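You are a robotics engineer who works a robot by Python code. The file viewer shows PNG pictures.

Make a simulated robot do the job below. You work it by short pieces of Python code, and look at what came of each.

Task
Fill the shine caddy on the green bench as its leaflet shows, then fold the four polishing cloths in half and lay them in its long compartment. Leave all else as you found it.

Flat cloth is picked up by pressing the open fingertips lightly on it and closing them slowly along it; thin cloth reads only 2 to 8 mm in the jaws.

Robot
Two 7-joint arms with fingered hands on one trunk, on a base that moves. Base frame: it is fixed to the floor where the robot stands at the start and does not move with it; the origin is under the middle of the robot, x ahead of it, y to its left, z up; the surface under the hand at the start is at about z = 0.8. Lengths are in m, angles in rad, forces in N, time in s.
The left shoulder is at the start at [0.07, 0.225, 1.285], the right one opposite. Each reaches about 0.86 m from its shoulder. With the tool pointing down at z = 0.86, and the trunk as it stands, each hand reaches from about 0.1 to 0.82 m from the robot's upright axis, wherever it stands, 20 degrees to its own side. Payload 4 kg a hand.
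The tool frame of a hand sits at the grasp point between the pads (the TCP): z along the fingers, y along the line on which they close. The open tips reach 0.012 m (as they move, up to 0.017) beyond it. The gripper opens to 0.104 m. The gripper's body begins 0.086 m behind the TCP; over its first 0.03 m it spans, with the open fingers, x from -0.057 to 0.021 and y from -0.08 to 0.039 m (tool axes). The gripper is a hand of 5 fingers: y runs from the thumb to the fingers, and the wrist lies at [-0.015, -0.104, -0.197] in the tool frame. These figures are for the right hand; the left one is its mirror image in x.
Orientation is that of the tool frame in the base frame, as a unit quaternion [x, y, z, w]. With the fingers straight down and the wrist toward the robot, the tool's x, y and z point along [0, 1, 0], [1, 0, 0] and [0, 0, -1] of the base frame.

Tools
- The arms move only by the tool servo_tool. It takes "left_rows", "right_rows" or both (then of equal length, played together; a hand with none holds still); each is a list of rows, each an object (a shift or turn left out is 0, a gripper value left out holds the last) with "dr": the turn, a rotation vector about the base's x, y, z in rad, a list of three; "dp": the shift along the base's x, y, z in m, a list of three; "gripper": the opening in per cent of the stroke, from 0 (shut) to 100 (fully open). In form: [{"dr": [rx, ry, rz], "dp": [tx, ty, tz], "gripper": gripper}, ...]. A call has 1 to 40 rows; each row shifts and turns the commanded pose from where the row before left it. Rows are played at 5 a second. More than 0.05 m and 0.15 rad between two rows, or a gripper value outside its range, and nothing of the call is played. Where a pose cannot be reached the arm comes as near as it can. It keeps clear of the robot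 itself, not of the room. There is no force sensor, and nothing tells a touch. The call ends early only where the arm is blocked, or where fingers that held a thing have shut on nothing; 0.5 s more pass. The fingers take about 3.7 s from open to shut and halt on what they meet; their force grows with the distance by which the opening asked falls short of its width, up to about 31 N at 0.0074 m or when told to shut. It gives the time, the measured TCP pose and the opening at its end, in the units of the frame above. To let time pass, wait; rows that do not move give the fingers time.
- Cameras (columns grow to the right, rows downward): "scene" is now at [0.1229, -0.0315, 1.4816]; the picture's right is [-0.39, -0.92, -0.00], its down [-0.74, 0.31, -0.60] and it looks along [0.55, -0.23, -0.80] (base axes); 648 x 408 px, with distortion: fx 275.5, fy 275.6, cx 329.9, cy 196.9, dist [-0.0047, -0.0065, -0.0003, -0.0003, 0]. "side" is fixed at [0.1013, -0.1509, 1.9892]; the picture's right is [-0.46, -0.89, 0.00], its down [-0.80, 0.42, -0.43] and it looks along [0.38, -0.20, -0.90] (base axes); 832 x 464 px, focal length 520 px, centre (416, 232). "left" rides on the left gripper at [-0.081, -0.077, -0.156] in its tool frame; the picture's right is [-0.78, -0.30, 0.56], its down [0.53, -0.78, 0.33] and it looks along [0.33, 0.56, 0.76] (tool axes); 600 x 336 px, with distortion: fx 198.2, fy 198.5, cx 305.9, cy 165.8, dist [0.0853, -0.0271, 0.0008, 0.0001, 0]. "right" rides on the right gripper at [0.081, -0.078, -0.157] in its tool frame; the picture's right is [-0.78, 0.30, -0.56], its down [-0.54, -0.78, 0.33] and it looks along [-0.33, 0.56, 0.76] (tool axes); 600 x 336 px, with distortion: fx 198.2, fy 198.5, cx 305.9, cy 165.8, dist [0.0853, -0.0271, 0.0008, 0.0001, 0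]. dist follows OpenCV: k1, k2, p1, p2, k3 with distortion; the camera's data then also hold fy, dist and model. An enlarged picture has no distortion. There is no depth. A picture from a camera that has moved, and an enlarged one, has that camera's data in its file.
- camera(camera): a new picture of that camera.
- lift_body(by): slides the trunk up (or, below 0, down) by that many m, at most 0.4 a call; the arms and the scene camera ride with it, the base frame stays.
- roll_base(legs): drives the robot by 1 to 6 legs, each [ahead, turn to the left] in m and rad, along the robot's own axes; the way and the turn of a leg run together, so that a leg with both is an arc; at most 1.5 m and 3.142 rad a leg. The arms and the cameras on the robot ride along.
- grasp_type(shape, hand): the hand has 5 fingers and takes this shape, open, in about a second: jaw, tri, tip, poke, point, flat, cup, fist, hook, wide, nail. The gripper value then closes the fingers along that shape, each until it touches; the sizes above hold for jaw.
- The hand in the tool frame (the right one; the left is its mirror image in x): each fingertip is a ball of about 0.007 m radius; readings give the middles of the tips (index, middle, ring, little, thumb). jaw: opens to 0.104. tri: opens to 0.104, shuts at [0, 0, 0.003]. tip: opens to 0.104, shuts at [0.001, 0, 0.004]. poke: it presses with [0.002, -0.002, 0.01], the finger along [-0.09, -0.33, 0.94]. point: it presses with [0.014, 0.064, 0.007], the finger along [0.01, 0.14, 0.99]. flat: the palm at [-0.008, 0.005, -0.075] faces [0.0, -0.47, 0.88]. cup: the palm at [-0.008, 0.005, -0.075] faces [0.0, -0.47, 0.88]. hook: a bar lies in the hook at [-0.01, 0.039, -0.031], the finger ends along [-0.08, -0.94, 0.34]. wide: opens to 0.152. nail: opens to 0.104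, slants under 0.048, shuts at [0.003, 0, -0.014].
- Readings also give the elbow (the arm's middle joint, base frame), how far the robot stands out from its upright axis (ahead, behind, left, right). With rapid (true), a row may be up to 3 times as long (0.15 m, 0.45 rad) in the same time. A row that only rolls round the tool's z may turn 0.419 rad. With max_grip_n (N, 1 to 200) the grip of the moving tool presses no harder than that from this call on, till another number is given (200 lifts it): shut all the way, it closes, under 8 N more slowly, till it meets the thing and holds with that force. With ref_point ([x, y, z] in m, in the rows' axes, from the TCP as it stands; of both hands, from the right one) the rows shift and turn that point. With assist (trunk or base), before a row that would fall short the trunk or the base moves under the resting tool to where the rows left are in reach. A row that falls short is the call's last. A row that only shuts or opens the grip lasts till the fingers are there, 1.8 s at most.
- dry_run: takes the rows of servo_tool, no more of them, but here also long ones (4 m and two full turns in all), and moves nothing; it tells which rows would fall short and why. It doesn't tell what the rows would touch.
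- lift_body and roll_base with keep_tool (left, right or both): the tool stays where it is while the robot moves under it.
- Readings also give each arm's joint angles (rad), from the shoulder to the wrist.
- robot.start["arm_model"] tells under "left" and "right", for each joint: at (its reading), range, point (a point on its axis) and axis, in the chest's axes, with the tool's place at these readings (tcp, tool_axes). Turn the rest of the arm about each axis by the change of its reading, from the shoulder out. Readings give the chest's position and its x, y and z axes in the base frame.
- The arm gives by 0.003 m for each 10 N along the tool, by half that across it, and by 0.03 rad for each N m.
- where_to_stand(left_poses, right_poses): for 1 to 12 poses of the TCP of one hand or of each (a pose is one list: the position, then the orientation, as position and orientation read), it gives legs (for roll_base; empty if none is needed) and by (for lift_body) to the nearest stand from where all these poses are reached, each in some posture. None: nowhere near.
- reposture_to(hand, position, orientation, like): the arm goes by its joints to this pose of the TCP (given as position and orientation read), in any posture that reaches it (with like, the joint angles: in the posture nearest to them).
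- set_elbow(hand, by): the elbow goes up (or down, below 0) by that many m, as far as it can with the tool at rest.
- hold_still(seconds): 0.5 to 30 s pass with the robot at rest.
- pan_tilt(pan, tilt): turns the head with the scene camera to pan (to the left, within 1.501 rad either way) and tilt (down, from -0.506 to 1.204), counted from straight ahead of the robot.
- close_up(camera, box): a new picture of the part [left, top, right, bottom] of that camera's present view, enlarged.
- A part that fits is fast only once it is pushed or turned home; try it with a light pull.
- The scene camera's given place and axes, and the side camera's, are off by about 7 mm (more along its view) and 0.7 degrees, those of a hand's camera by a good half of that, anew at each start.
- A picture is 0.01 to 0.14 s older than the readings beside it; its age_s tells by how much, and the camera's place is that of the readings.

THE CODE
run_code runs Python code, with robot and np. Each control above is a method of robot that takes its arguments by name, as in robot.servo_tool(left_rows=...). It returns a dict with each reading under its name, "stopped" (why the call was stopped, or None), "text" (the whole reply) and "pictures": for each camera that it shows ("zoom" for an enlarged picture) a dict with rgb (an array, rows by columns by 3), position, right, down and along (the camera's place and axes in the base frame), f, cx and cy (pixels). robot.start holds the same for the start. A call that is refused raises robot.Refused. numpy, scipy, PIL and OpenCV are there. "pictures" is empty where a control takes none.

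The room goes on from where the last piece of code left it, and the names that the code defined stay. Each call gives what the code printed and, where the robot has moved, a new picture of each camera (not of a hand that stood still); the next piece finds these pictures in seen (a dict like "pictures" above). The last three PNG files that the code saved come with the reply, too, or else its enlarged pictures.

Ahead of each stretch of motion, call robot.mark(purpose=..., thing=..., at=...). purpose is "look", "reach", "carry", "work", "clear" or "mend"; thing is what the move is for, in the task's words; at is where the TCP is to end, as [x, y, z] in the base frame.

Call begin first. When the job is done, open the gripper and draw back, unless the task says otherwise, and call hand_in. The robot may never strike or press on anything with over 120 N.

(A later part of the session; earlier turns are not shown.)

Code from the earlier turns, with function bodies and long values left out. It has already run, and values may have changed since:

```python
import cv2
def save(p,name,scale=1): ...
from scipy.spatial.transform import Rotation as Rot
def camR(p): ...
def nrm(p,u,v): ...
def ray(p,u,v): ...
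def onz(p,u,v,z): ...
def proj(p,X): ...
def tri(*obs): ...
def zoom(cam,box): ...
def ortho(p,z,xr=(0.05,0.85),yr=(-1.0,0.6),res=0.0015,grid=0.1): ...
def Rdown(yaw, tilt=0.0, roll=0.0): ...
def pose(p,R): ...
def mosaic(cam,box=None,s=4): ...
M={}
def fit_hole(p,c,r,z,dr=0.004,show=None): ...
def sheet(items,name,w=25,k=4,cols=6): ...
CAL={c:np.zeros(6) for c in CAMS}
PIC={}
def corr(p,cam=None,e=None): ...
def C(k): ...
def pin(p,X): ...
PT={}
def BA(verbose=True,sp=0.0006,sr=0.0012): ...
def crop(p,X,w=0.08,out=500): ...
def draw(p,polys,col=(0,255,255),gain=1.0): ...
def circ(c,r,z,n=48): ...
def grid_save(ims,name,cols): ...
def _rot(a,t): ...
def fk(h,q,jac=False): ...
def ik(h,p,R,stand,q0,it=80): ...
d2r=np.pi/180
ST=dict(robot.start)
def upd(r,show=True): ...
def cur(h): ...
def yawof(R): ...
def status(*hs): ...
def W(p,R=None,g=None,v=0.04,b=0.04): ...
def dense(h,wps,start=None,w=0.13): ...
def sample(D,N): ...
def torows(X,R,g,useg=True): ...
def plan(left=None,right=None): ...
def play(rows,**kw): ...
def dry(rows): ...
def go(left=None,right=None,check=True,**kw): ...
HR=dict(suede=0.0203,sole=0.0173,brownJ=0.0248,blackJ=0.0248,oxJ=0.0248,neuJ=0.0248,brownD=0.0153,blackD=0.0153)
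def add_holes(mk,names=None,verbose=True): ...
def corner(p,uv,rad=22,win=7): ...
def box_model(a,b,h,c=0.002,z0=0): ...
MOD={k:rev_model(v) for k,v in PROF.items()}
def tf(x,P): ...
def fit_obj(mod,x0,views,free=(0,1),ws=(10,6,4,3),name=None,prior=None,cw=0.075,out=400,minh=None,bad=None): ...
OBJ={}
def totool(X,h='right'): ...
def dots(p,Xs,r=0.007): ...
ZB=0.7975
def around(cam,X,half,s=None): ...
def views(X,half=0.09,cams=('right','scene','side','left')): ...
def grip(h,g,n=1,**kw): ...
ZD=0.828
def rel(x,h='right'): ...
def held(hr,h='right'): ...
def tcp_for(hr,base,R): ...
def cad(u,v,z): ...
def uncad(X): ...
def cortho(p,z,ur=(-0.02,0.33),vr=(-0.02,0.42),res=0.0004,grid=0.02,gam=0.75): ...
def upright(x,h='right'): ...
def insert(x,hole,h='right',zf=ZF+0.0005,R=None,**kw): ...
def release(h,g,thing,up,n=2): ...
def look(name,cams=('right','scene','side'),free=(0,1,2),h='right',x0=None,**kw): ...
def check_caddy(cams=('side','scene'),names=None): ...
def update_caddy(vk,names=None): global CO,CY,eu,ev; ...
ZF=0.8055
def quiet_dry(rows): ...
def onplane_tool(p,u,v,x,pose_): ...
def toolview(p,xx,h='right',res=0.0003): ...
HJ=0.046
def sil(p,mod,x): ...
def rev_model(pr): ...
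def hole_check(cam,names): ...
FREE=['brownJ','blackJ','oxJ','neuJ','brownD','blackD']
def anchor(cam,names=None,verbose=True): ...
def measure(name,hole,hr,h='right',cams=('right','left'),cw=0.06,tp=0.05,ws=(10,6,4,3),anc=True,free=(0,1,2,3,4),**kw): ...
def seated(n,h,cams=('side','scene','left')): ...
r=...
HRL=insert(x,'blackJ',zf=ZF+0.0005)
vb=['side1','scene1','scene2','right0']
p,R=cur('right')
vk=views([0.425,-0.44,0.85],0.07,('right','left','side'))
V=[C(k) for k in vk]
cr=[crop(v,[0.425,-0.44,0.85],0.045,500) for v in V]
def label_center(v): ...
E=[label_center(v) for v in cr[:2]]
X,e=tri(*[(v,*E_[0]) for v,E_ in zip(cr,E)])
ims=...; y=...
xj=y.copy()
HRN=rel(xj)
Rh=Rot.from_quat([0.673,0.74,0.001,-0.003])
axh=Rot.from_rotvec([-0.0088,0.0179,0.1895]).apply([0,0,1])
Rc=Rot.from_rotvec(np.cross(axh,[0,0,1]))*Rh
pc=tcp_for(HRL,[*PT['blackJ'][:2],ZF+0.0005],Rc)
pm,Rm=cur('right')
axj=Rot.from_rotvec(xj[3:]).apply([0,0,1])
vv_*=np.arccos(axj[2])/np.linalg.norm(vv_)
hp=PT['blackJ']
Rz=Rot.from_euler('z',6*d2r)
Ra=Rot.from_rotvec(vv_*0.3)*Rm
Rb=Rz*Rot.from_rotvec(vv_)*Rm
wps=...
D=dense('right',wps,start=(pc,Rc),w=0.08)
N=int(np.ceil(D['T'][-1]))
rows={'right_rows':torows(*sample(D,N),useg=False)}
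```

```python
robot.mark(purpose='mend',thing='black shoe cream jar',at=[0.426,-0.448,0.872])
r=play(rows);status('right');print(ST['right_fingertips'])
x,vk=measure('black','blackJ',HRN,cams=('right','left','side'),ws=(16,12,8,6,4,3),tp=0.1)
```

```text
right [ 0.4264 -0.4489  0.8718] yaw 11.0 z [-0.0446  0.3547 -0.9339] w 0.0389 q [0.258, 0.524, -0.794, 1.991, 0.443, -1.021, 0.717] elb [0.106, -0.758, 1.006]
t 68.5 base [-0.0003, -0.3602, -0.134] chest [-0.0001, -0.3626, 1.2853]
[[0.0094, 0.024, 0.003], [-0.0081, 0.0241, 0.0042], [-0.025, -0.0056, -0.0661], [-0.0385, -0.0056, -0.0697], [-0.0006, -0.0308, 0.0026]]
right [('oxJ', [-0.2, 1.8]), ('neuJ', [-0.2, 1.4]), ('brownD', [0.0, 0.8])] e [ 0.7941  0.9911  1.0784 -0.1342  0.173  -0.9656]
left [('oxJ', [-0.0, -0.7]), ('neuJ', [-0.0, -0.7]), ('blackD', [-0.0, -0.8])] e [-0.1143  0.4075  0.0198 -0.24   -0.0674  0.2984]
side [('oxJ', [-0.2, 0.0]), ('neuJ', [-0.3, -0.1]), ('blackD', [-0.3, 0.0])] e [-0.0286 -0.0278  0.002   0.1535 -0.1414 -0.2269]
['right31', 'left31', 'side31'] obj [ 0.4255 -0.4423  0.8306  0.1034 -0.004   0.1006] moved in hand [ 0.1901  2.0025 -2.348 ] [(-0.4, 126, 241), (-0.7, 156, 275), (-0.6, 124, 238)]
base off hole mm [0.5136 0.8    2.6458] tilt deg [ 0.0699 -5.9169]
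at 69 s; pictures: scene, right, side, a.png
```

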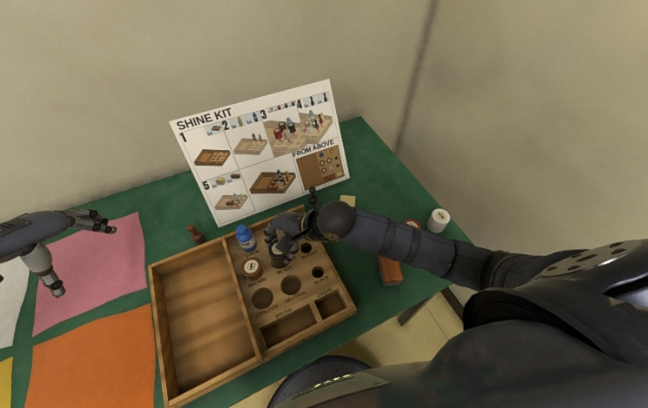

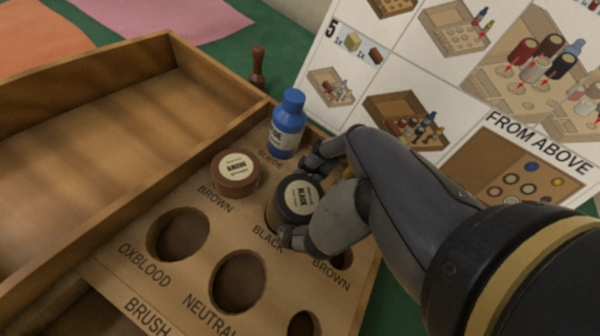

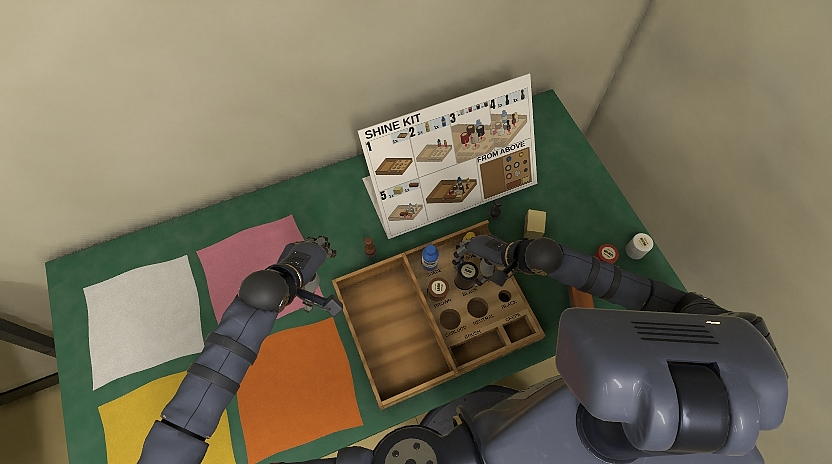

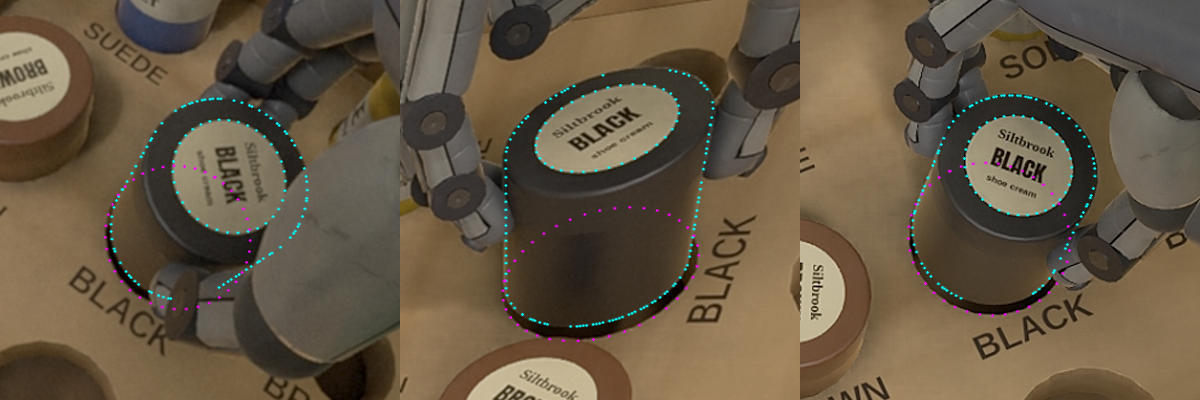

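```python
HRL=rel(x);R0_=cur('right')[1];R1=upright(x);hp=PT['blackJ']
robot.mark(purpose='carry',thing='black shoe cream jar',at=[0.426,-0.446,0.847])
r=go(right=[W(tcp_for(HRL,[hp[0]+0.0002,hp[1]+0.0006,0.8285],R0_),R0_,v=0.002,b=0.001),W(tcp_for(HRL,[hp[0],hp[1],0.8265],R1),R1,v=0.002,b=0.001),W(tcp_for(HRL,[hp[0],hp[1],0.821],R1),v=0.003)])
status('right');print(cur('right')[0]-tcp_for(HRL,[hp[0],hp[1],0.821],R1))
x,vk=measure('black','blackJ',HRL,cams=('right','left','side'),minh=0.83)
```

```text
right [ 0.4255 -0.4452  0.8625] yaw 10.9 z [-0.0471  0.2575 -0.9651] w 0.0389 q [0.278, 0.476, -0.838, 1.983, 0.337, -1.117, 0.73] elb [0.115, -0.744, 1.0]
t 70.2 base [-0.0003, -0.3602, -0.134] chest [-0.0002, -0.3625, 1.2853]
[-0.0003  0.0002 -0.0001]
right [('oxJ', [-0.3, 1.8]), ('neuJ', [-0.3, 1.5]), ('brownD', [-0.1, 0.8])] e [ 0.8621  1.0149  1.1811 -0.0128  0.0987 -1.136 ]
left [('oxJ', [0.0, -0.7]), ('neuJ', [-0.0, -0.7]), ('brownD', [-0.0, -0.8]), ('blackD', [0.0, -0.8])] e [-0.066   0.382  -0.0199 -0.312  -0.1793  0.3191]
side [('oxJ', [-0.3, 0.0]), ('neuJ', [-0.3, -0.1]), ('blackD', [-0.3, 0.0])] e [-0.031  -0.0285 -0.0038  0.1556 -0.145  -0.2334]
['right32', 'left32', 'side32'] obj [ 0.4257 -0.4433  0.8211 -0.0116 -0.0192  0.0976] moved in hand [ 1.2529 -0.4979  0.199 ] [(-0.2, 108, 238), (-0.2, 124, 263), (-0.5, 105, 222)]
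base off hole mm [ 0.7345 -0.2371 -6.9126] tilt deg [-1.1329  0.6081]
at 70 s; pictures: scene, right, side, a.png
```

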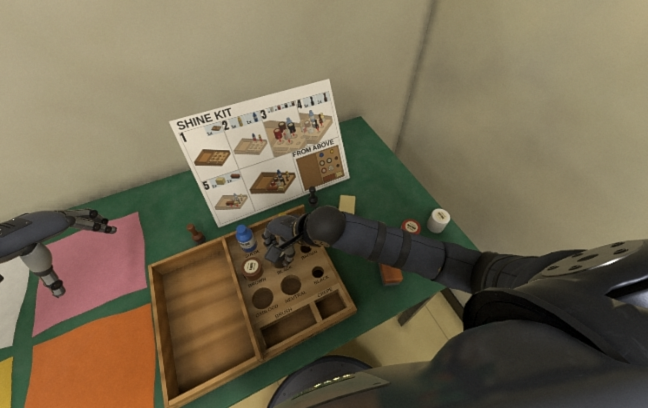

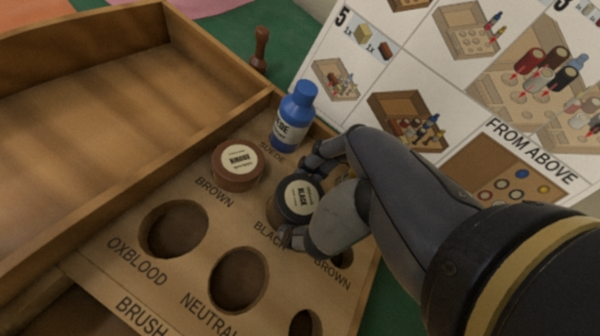

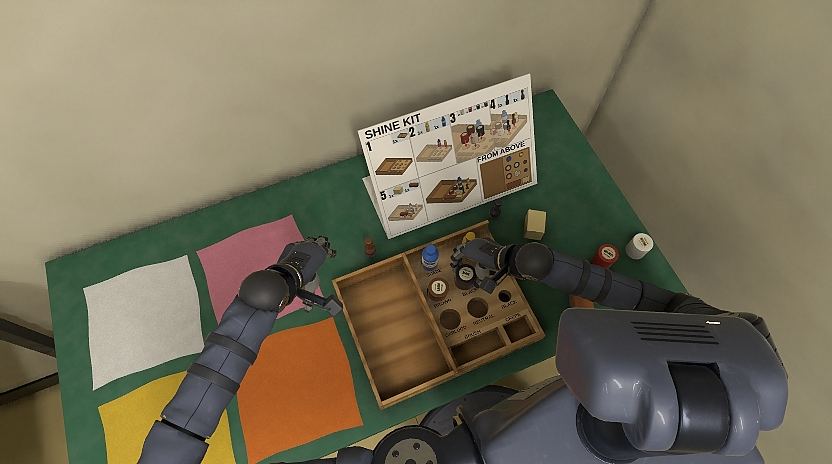

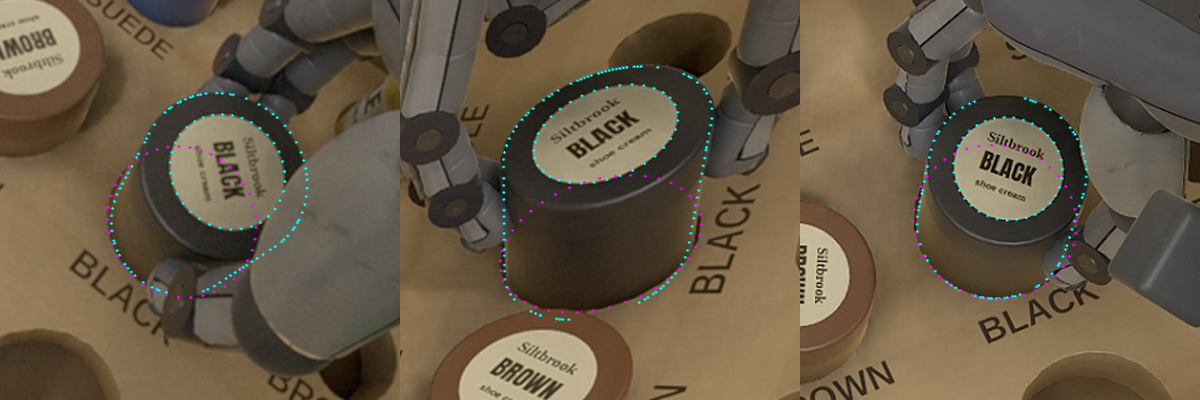

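```python
p,R=cur('right')
print(totool(OBJ['yellow'][:3]+[0,0,0.0935+0.0145]),totool(OBJ['yellow'][:3]+[0,0,0.069+0.0145]))
tg=p+[0,0,-(x[2]-ZF-0.001)]
r=go(right=[W(tg,v=0.006)]);status('right');print(cur('right')[0]-tg)
x,vk=measure('black','blackJ',HRL,cams=('right','left','side'),minh=0.832,tp=0.02)
# brush
def brush_model(L=0.114,Wd=0.043,H=0.042):
    return box_model(L,Wd,H,0.004)
MOD['brush']=brush_model()
y,ims,med=fit_obj(MOD['brush'],[0.285,-0.677,ZB,0,0,-24*d2r],[C(k) for k in vb],free=(0,1,5),ws=(20,14,10,6,4,3),cw=0.08);print(y,med);OBJ['brush']=y;grid_save(ims,'b.png',4)
```

```text
[-0.0411  0.0568 -0.0654] [-0.0475  0.0568 -0.0417]
right [ 0.4255 -0.4454  0.8482] yaw 10.9 z [-0.0484  0.256  -0.9655] w 0.0389 q [0.264, 0.471, -0.845, 1.948, 0.323, -1.077, 0.723] elb [0.111, -0.742, 0.998]
t 71.0 base [-0.0003, -0.3602, -0.134] chest [-0.0001, -0.3625, 1.2853]
[ 0.     -0.0002  0.0003]
right [('oxJ', [-0.2, 1.5]), ('neuJ', [-0.3, 1.1])] e [ 0.737   0.7896  0.7692 -0.2392  0.5742 -0.5109]
left [('oxJ', [-0.0, -0.7]), ('neuJ', [-0.1, -0.8]), ('brownD', [-0.1, -0.7]), ('blackD', [-0.1, -0.8])] e [-0.1695  0.4854 -0.0974 -0.1622 -0.3195  0.2953]
side [('oxJ', [-0.3, 0.0]), ('neuJ', [-0.3, -0.1]), ('blackD', [-0.3, 0.0])] e [-0.0316 -0.029  -0.0066  0.156  -0.1423 -0.2238]
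['right33', 'left33', 'side33'] obj [ 0.4257 -0.4436  0.8068 -0.018  -0.0171  0.0978] moved in hand [ 1.3699 -0.5468  0.1724] [(-0.2, 113, 241), (-0.2, 135, 274), (-0.4, 117, 232)]
base off hole mm [  0.7985  -0.5498 -21.2413] tilt deg [-1.0269  0.9811]
[ 0.2873 -0.6763  0.7975  0.      0.     -0.4315] [(0.0, 176, 206), (-0.3, 136, 217), (0.2, 154, 208), (-0.5, 84, 198)]
at 71 s; pictures: scene, right, side, a.png, b.png
```

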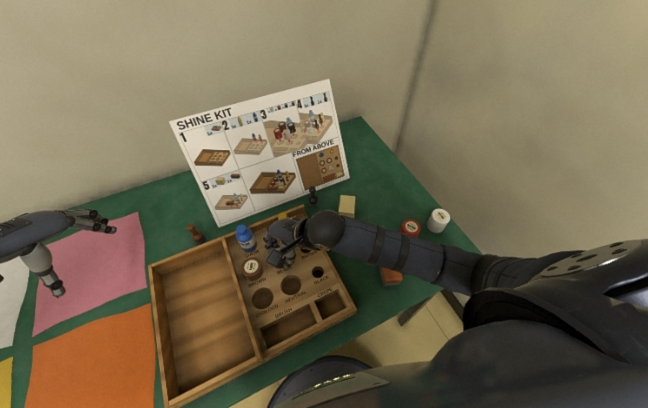

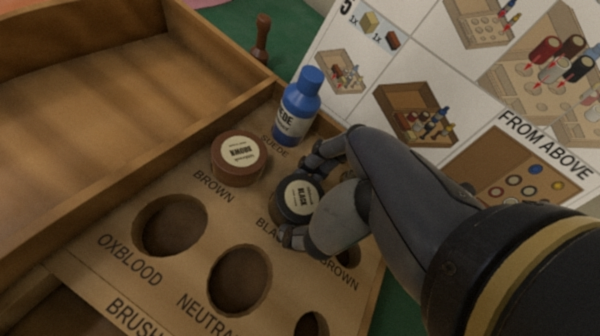

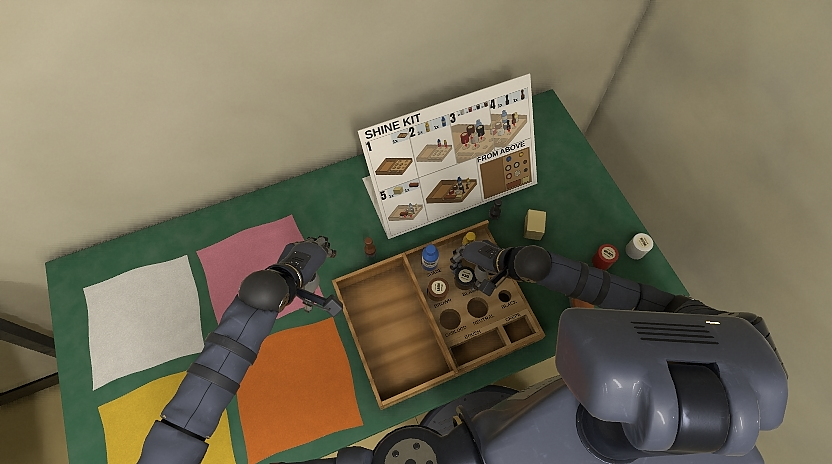

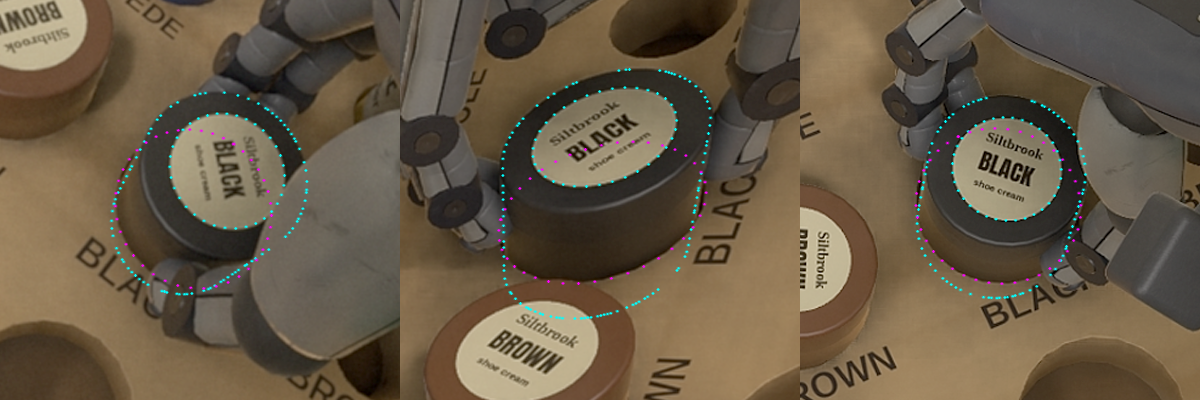

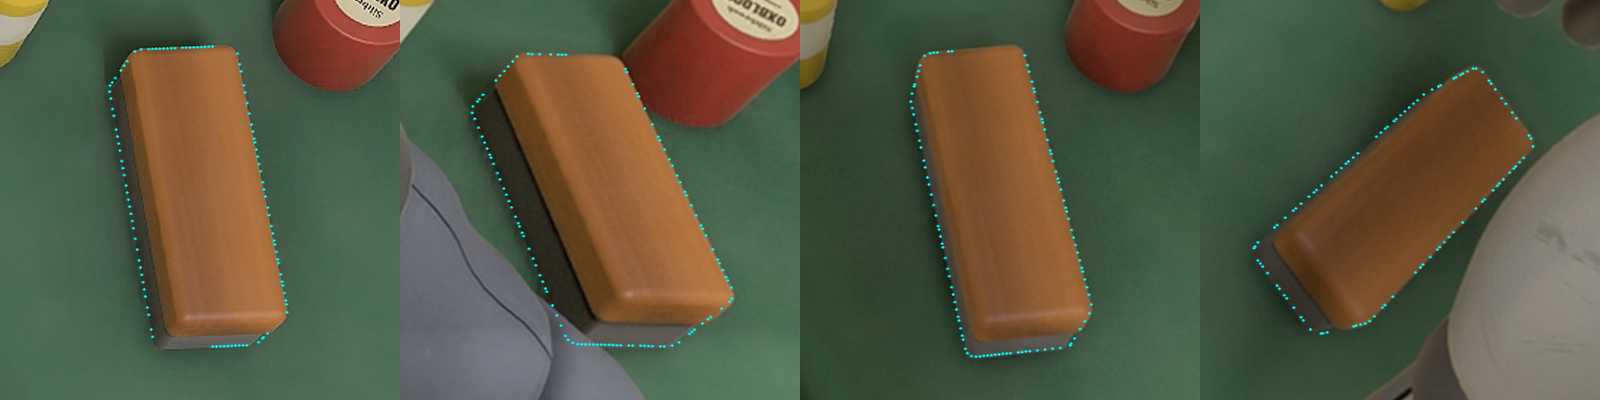

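```python
p,Rp=cur('right')
release('right',52,'black shoe cream jar',0.94);print(ST['right_gripper_width'],cur('right')[0]-p)
FREE.remove('blackJ')
c=OBJ['red'];RJ=Rdown(-43*d2r,0,8*d2r)
robot.mark(purpose='reach',thing='oxblood shoe cream jar',at=[float(c[0]),float(c[1]),ZB+HJ])
r=go(right=[W([p[0]-0.002,p[1],0.885],v=0.02,b=0.01),W([p[0]-0.02,p[1]-0.01,0.93],v=0.03,b=0.03),W([c[0]+0.005,c[1],0.915],RJ,g=68,b=0.04),W([c[0],c[1],ZB+HJ],v=0.025)])
status('right')
x0=c.copy();x0[2]=ZB
x=look('red',x0=x0,free=(0,1));print((x[:2]-cur('right')[0][:2])*1000)
vk=views(cad(0.17,0.11,ZD),0.17,('side','scene'));update_caddy(vk,FREE)
seated('black','blackJ')
```

```text
0.054 [-0.0001  0.0002  0.0007]
right [ 0.3218 -0.7746  0.8432] yaw -42.6 z [ 0.0929  0.1062 -0.99  ] w 0.0696 q [-0.459, 0.962, -0.159, 2.162, 0.113, -1.089, 1.435] elb [-0.063, -0.852, 1.105]
t 76.4 base [-0.0003, -0.3602, -0.134] chest [-0.0003, -0.3626, 1.2855]
red [ 0.3227 -0.7749  0.7975  0.      0.      0.    ] [(-0.4, 43, 206), (-0.0, 100, 217), (-0.6, 72, 218)] in tool [-6.1173  1.0263 45.2866]
[ 0.8628 -0.3444]
caddy shift mm [-0.0276 -0.0648] turn deg -0.01 n 8 res 0.0001590521988859006
seated black z 0.8059 off [ 0.5859 -1.0388] tilt [-1.6916 -1.4464] [(-0.2, 112, 194), (-0.2, 115, 210), (-0.2, 102, 229)]
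at 76 s; pictures: scene, right, side, a.png, b.png
```

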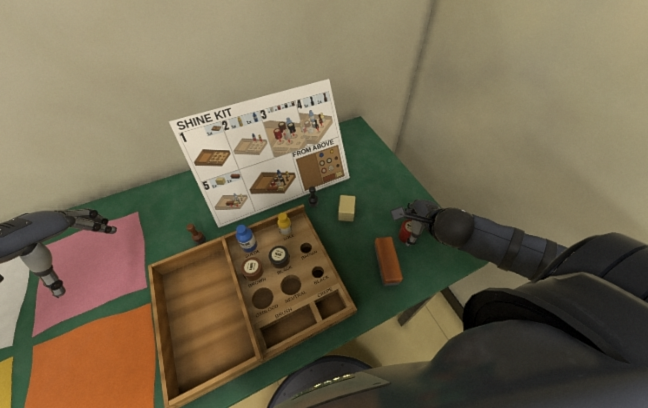

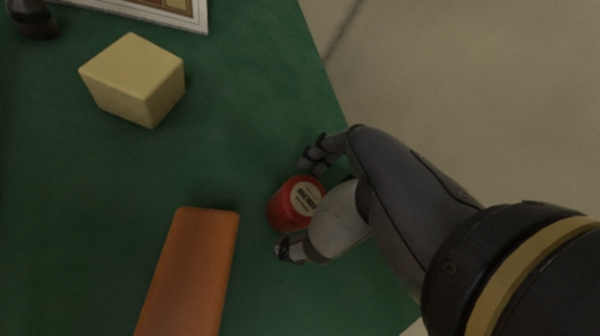

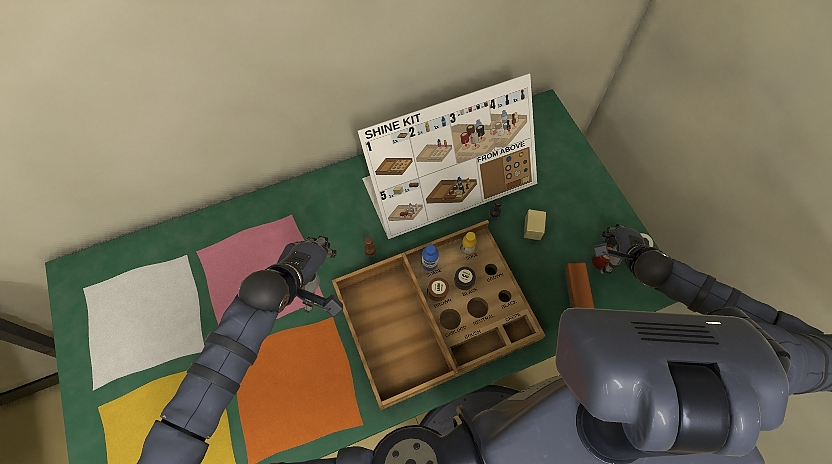

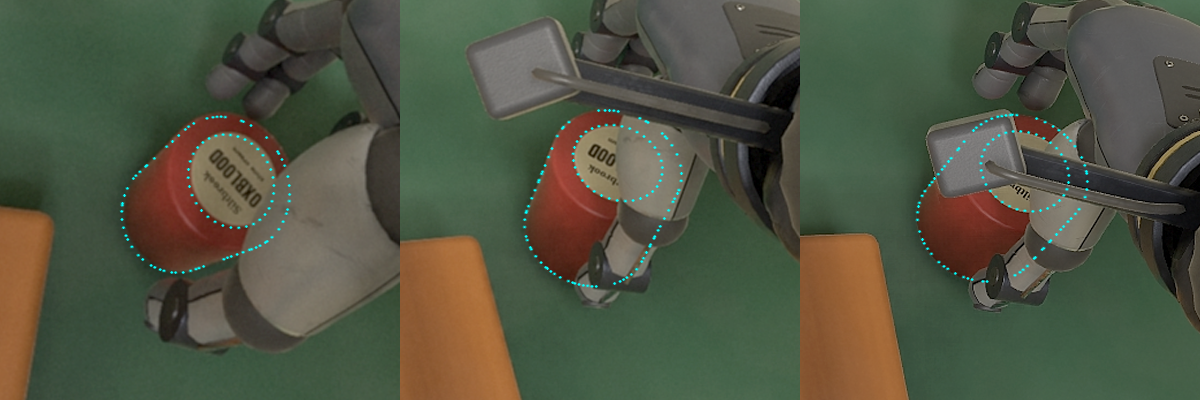

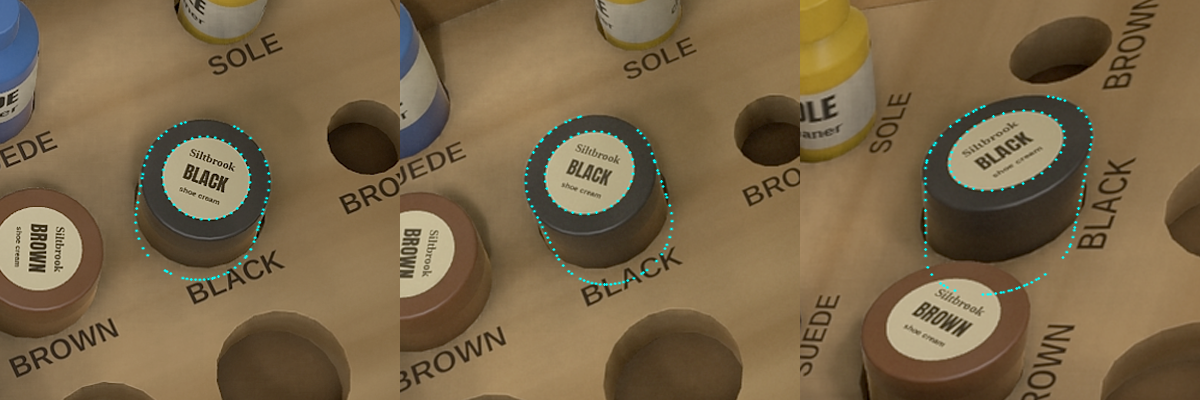

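```python
OBJ['red']=x
r=grip('right',0,max_grip_n=10);print(ST['right_gripper_width'],ST['right_fingertips'])
x=look('red',free=(0,1,3,4))
assert 0.036<ST['right_gripper_width']<0.048 and np.abs(x[3:5]).max()<0.08
HRL=rel(x);hp=PT['oxJ']
tgt=tcp_for(HRL,[hp[0],hp[1],ZD+0.005],RJ);p,_=cur('right')
robot.mark(purpose='carry',thing='oxblood shoe cream jar',at=[float(tgt[0]),float(tgt[1]),0.852])
r=go(right=[W([p[0],p[1],0.91],v=0.03,b=0.025),W([0.345,-0.58,0.915],b=0.1),W([tgt[0]-0.003,tgt[1]-0.003,0.905],RJ,b=0.02),W(tgt,v=0.01)])
status('right')
x,vk=measure('red','oxJ',HRL)
```

```text
0.0396 [[0.0088, 0.0247, 0.0034], [-0.0082, 0.0272, 0.0037], [-0.0248, -0.0068, -0.0605], [-0.0365, -0.0081, -0.0671], [0.0002, -0.0299, 0.003]]
red [ 0.3216 -0.775   0.7975  0.0176  0.0167  0.    ] [(-0.6, 54, 212), (-0.2, 95, 218), (-0.1, 76, 216)] in tool [-6.7291  0.0311 45.405 ]
right [ 0.3583 -0.3667  0.8786] yaw -43.2 z [ 0.0979  0.1054 -0.9896] w 0.0391 q [0.168, -0.024, -1.126, 1.906, -0.557, -1.93, 1.571] elb [0.106, -0.578, 0.962]
t 82.3 base [-0.0003, -0.3602, -0.134] chest [-0.0001, -0.3624, 1.2851]
left [('brownD', [0.0, -0.7])] e [ 0.0239  0.237   0.1246 -0.3989 -0.1026  0.2725]
['right38', 'left38'] obj [ 0.3582 -0.3667  0.8341  0.004   0.0024 -0.011 ] moved in hand [0.0214 0.1382 1.4112] [(-0.1, 74, 241), (-0.0, 129, 275)]
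base off hole mm [0.1144 1.4948 6.1105] tilt deg [ 0.1362 -0.2319]
at 82 s; pictures: scene, right, side, a.png
```

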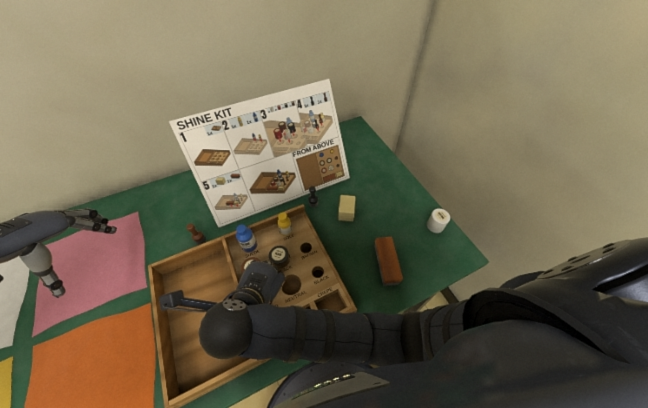

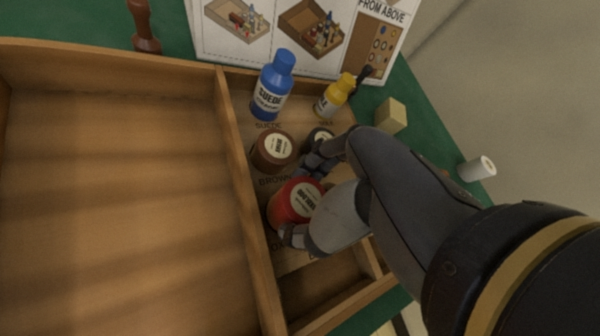

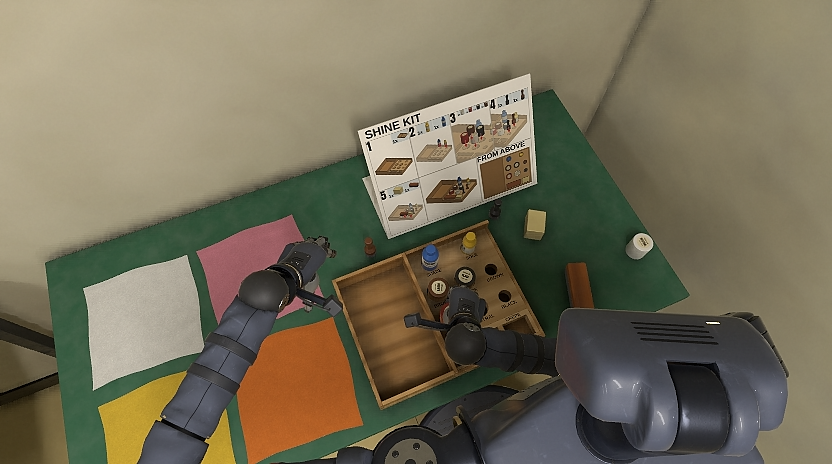

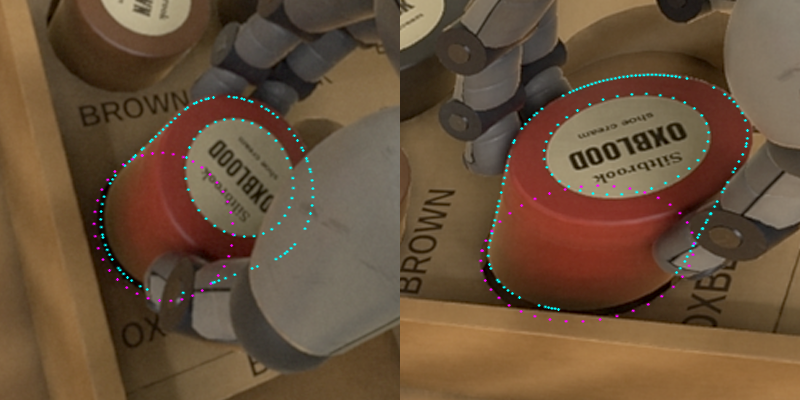

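```python
def label_top(X,cams,es={}):
    O=[];ims=[]
    for c_ in cams:
        z=around(c_,X,0.035);p=corr(z,c_,CAL[c_]+es.get(c_,0))
        # bright label inside a darker lid: fit on the inverted picture
        q=dict(p);q['rgb']=255-np.repeat(p['rgb'][...,1:2],3,2)
        cc,rr,e,uv=fit_hole(q,X,0.016,X[2],dr=0.004);O.append((p,*uv));print(c_,np.round((cc-X[:2])*1000,2),round(rr,4),round(e,5))
    return tri(*O)
eR=np.array([-0.847,0.7112,-0.0571,-0.4395,-0.9246,0.148])/1000;eL=PIC['left38']
Xt=tf(x,np.array([[0,0,0.0535]]))[0]
X,e=label_top(Xt,['right','left'],dict(right=eR,left=eL));print((X-PT['oxJ'])*1000,e)
X,e=label_top(Xt,['right','left'],dict(left=eL));print((X-PT['oxJ'])*1000,e)
ims=[]
for c_,e_ in (('right',eR),('left',eL)):
    p=corr(around(c_,PT['oxJ']+[0,0,0.008],0.045),c_,CAL[c_]+e_);v=crop(p,PT['oxJ']+[0,0,0.008],0.04,700);im=(255*(v['rgb']/255.)**0.55).astype(np.uint8)
    for P_,col in ((circ(PT['oxJ'],0.0247,ZD,24),(255,0,255)),(circ(PT['oxJ'],0.023,0.834,24),(0,255,255))):
        for a in pin(v,P_): cv2.circle(im,tuple(np.round(a*8).astype(int)),9,col,-1,cv2.LINE_AA,3)
    ims.append(im)
grid_save(ims,'a.png',2)
```

```text
right [-0.62  1.03] 0.016 0.0001
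left [-0.62  1.01] 0.016 0.0001
[-0.3778  2.333  59.666 ] [0.0, 0.0]
right [-0.18 -0.4 ] 0.016 9e-05
left [-0.62  1.01] 0.016 0.0001
[-0.1724  1.2198 59.0755] [0.0006, 0.0006]
at 82 s; pictures: a.png
```

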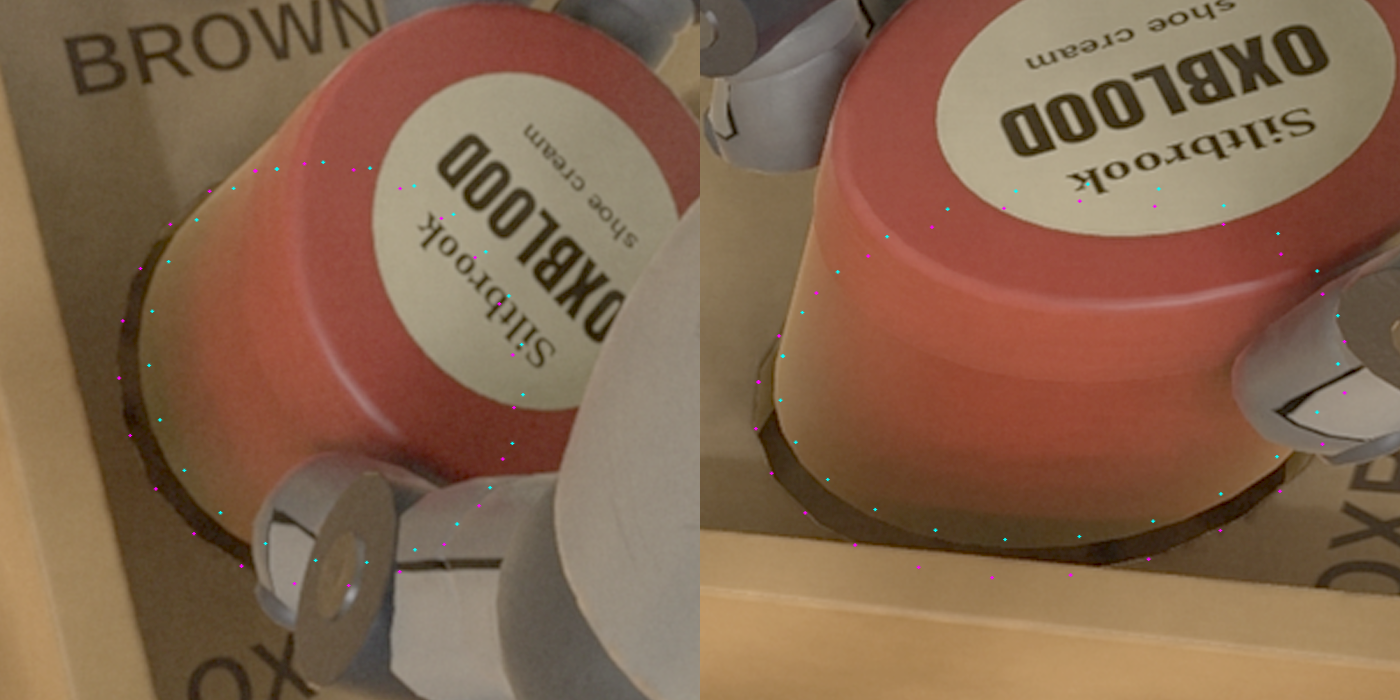

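```python
x[:2]=PT['oxJ'][:2]+[0.0,0.0012];x[2]=0.8342;x[3:5]=[-0.015,0]
def enter(x,hole,h='right',depth=0.005,R=None):
    hr=rel(x,h);R=cur(h)[1] if R is None else R;hp=PT[hole]
    tg=tcp_for(hr,[hp[0],hp[1],ZD-depth],R)
    go(**{h:[W(tcp_for(hr,[hp[0],hp[1],max(ZD+0.003,x[2]-0.002)],R),R,v=0.002,b=0.0005),W(tg,v=0.003)]})
    print('tcp off mm',(cur(h)[0]-tg)*1000,'chest',ST['chest position']);return hr
HRL=enter(x,'oxJ');status('right');print(ST['right_fingertips'])
xe=held(HRL);Xt=tf(xe,np.array([[0,0,0.0535]]))[0]
X,e=label_top(Xt,['right','left'],dict(right=eR,left=eL));print((X-PT['oxJ'])*1000,e,(X-Xt)*1000)
save(around('right',PT['oxJ']+[0,0,0.02],0.05),'a.png',1.3)
```

```text
tcp off mm [ 0.4 -0.6  0.2] chest [-0.0002, -0.3624, 1.2851]
right [ 0.3587 -0.3685  0.8676] yaw -43.2 z [ 0.0961  0.1046 -0.9899] w 0.0391 q [0.157, -0.012, -1.122, 1.887, -0.555, -1.899, 1.587] elb [0.102, -0.581, 0.961]
t 83.6 base [-0.0003, -0.3602, -0.134] chest [-0.0002, -0.3624, 1.2851]
[[0.0088, 0.0247, 0.0034], [-0.0082, 0.0272, 0.0037], [-0.0254, -0.0047, -0.0649], [-0.0373, -0.0055, -0.071], [0.0002, -0.0299, 0.003]]
right [-0.46  0.25] 0.0159 1e-05
left [-0.46  0.33] 0.016 0.0001
[-0.0368  0.4209 48.5687] [0.0, 0.0] [-0.4578  0.2112 -0.1252]
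at 84 s; pictures: scene, right, side, a.png
```

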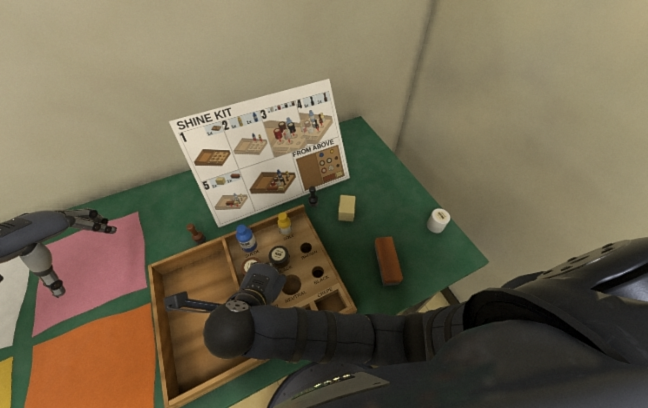

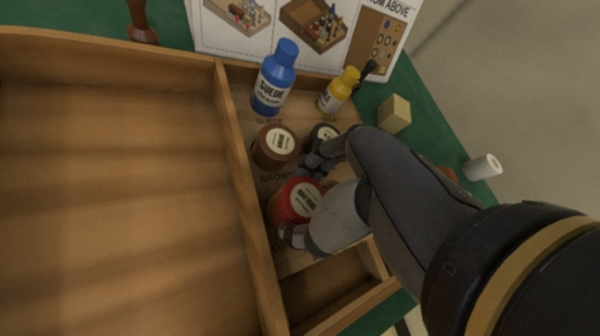

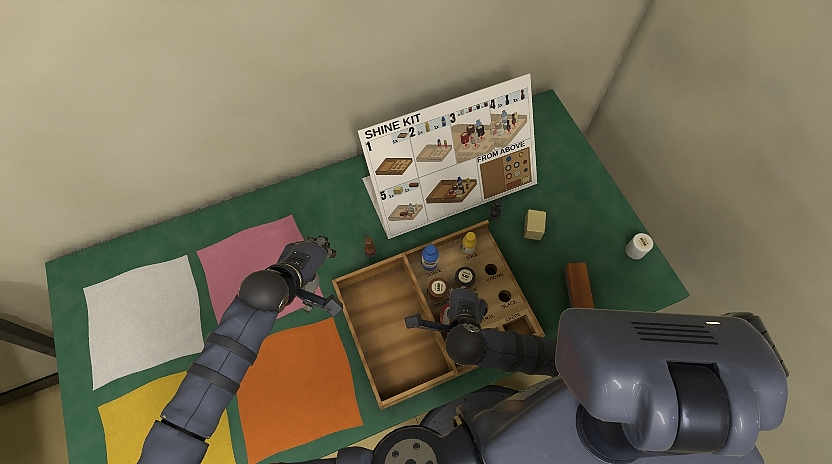

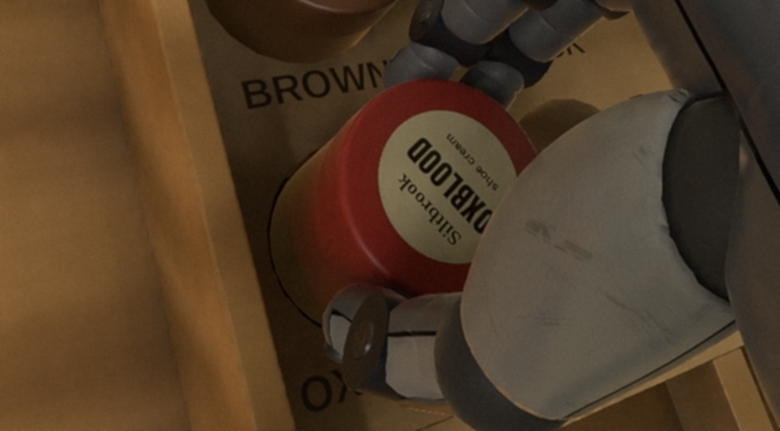

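```python
p,R=cur('right');tg=p+[0,0,-0.0167]
r=go(right=[W(tg,v=0.006)]);print((cur('right')[0]-tg)*1000,ST['chest position'])
assert np.abs(cur('right')[0]-tg).max()<0.0015
p,Rp=cur('right')
release('right',52,'oxblood shoe cream jar',0.92);print(ST['right_gripper_width'],cur('right')[0]-p)
FREE.remove('oxJ')
c=OBJ['white'];RN=Rdown(-47*d2r,0,8*d2r)
robot.mark(purpose='reach',thing='neutral shoe cream jar',at=[float(c[0]),float(c[1]),ZB+HJ])
r=go(right=[W([p[0],p[1],0.91],v=0.025,b=0.02),W([0.34,-0.6,0.915],b=0.1),W([c[0],c[1],0.91],RN,g=68,b=0.04),W([c[0],c[1],ZB+HJ],v=0.025)])
status('right')
x0=c.copy();x0[2]=ZB
x=look('white',x0=x0,free=(0,1));print((x[:2]-cur('right')[0][:2])*1000)
vk=views(cad(0.17,0.11,ZD),0.17,('side','scene'));update_caddy(vk,FREE)
seated('red','oxJ')
```

```text
[0.2 0.1 0.5] [-0.0002, -0.3623, 1.2851]
0.0538 [-0.0003 -0.0001  0.0002]
right [ 0.307  -0.866   0.8425] yaw -46.9 z [ 0.103   0.0922 -0.9904] w 0.0708 q [-0.613, 0.871, 0.188, 2.026, 0.288, -0.951, 1.182] elb [-0.098, -0.834, 1.102]
t 90.4 base [-0.0003, -0.3602, -0.134] chest [-0.0003, -0.3627, 1.2846]
white [ 0.308  -0.8663  0.7975  0.      0.      0.    ] [(0.2, 34, 212), (0.2, 93, 223), (-0.5, 71, 227)] in tool [-5.6987  0.7718 44.6435]
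[ 1.0075 -0.3087]
caddy shift mm [ 0.0317 -0.0081] turn deg -0.01 n 6 res 0.00011680635517397064
seated red z 0.8062 off [ 1.4349 -4.1094] tilt [-2.8512 -1.8134] [(0.1, 105, 193), (-0.3, 111, 216), (-0.3, 90, 235)]
at 90 s; pictures: scene, right, side, a.png, b.png
```

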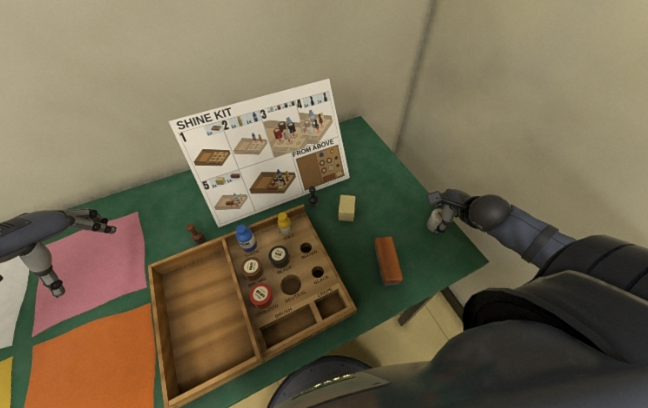

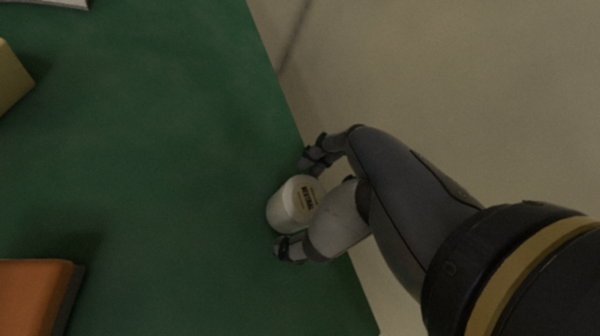

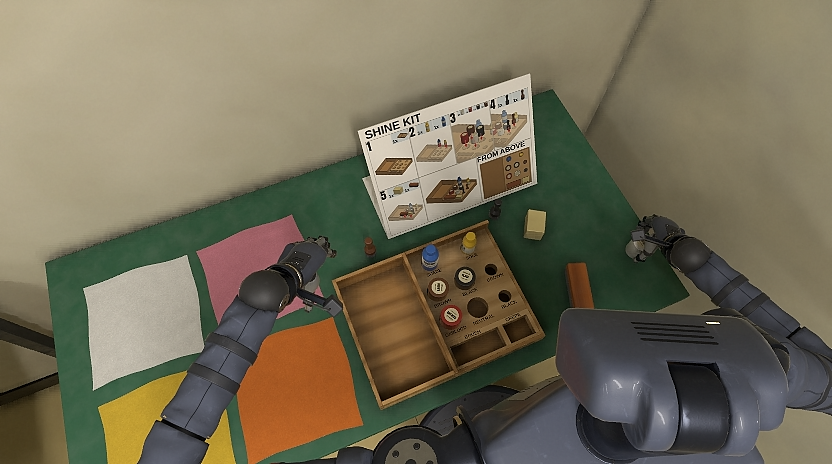

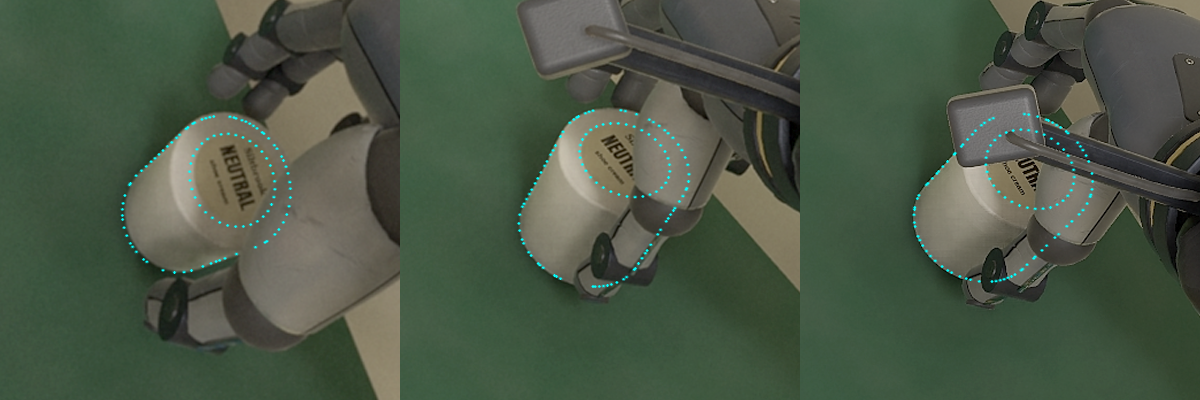

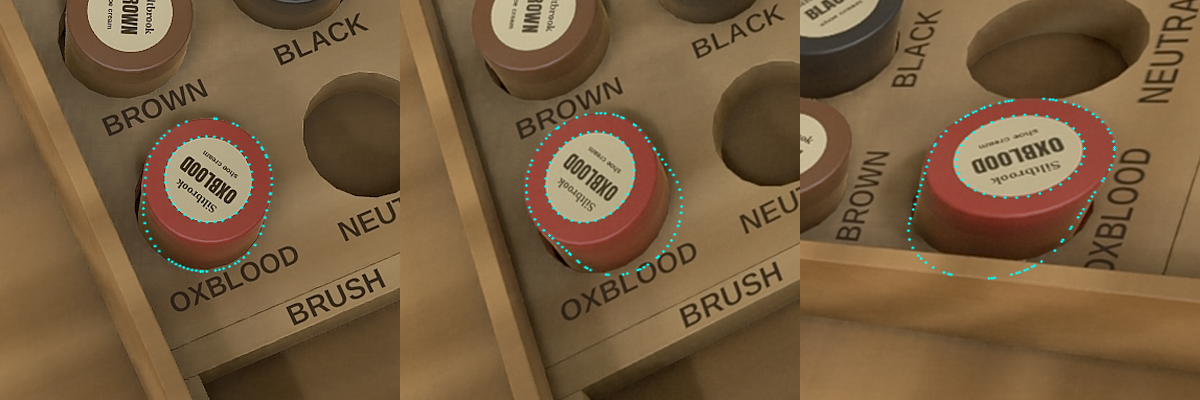

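```python
OBJ['white']=x
r=grip('right',0,max_grip_n=10);print(ST['right_gripper_width'],ST['right_fingertips'])
x=look('white',free=(0,1,3,4))
assert 0.036<ST['right_gripper_width']<0.048 and np.abs(x[3:5]).max()<0.08
HRL=rel(x);hp=PT['neuJ']
tgt=tcp_for(HRL,[hp[0],hp[1]-0.0007,ZD+0.004],RN);p,_=cur('right')
robot.mark(purpose='carry',thing='neutral shoe cream jar',at=[float(tgt[0]),float(tgt[1]),0.852])
r=go(right=[W([p[0],p[1],0.915],v=0.03,b=0.025),W([0.345,-0.62,0.92],b=0.1),W([tgt[0]-0.003,tgt[1]-0.003,0.91],RN,b=0.02),W(tgt,v=0.01)])
status('right')
x,vk=measure('white','neuJ',HRL)
def edge_view(hole,zb,rr,es,cams=('right','left')):
    ims=[]
    for c_ in cams:
        p=corr(around(c_,PT[hole]+[0,0,0.008],rr+0.022),c_,CAL[c_]+es.get(c_,0));v=crop(p,PT[hole]+[0,0,0.008],rr+0.017,700);im=(255*(v['rgb']/255.)**0.55).astype(np.uint8)
        for P_,col in ((circ(PT[hole],HR[hole]-0.0001,ZD,24),(255,0,255)),(circ(PT[hole],rr,zb,24),(0,255,255))):
            for a in pin(v,P_): cv2.circle(im,tuple(np.round(a*8).astype(int)),9,col,-1,cv2.LINE_AA,3)
        ims.append(im)
    grid_save(ims,'b.png',len(ims))
edge_view('neuJ',x[2],0.0232,dict(right=eR,left=eL))
```

```text
0.0403 [[0.0093, 0.0236, 0.0036], [-0.0088, 0.0256, 0.0041], [-0.0248, -0.0069, -0.0607], [-0.0357, -0.0068, -0.0674], [-0.0004, -0.0302, 0.0031]]
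white [ 0.3057 -0.8643  0.7975  0.0422  0.0248  0.    ] [(-0.5, 54, 214), (0.0, 100, 230), (-0.0, 88, 227)] in tool [-6.2109 -2.1782 44.4619]
right [ 0.3547 -0.4402  0.8777] yaw -47.0 z [ 0.102   0.0896 -0.9907] w 0.0394 q [0.035, 0.077, -0.948, 2.059, -0.616, -1.873, 1.452] elb [0.061, -0.607, 0.955]
t 96.8 base [-0.0003, -0.3602, -0.134] chest [-0.0002, -0.3624, 1.2847]
left [('brownD', [0.0, -0.6])] e [ 0.0283  0.1923  0.0938 -0.3179 -0.0642  0.2285]
['right43', 'left43'] obj [ 0.3536 -0.438   0.8346  0.0439 -0.0005 -0.0001] moved in hand [0.3907 0.8651 1.7797] [(0.2, 40, 251), (-0.2, 157, 301)]
base off hole mm [ 0.5463 -0.0401  6.5776] tilt deg [-0.0282 -2.5129]
at 97 s; pictures: scene, right, side, a.png, b.png
```

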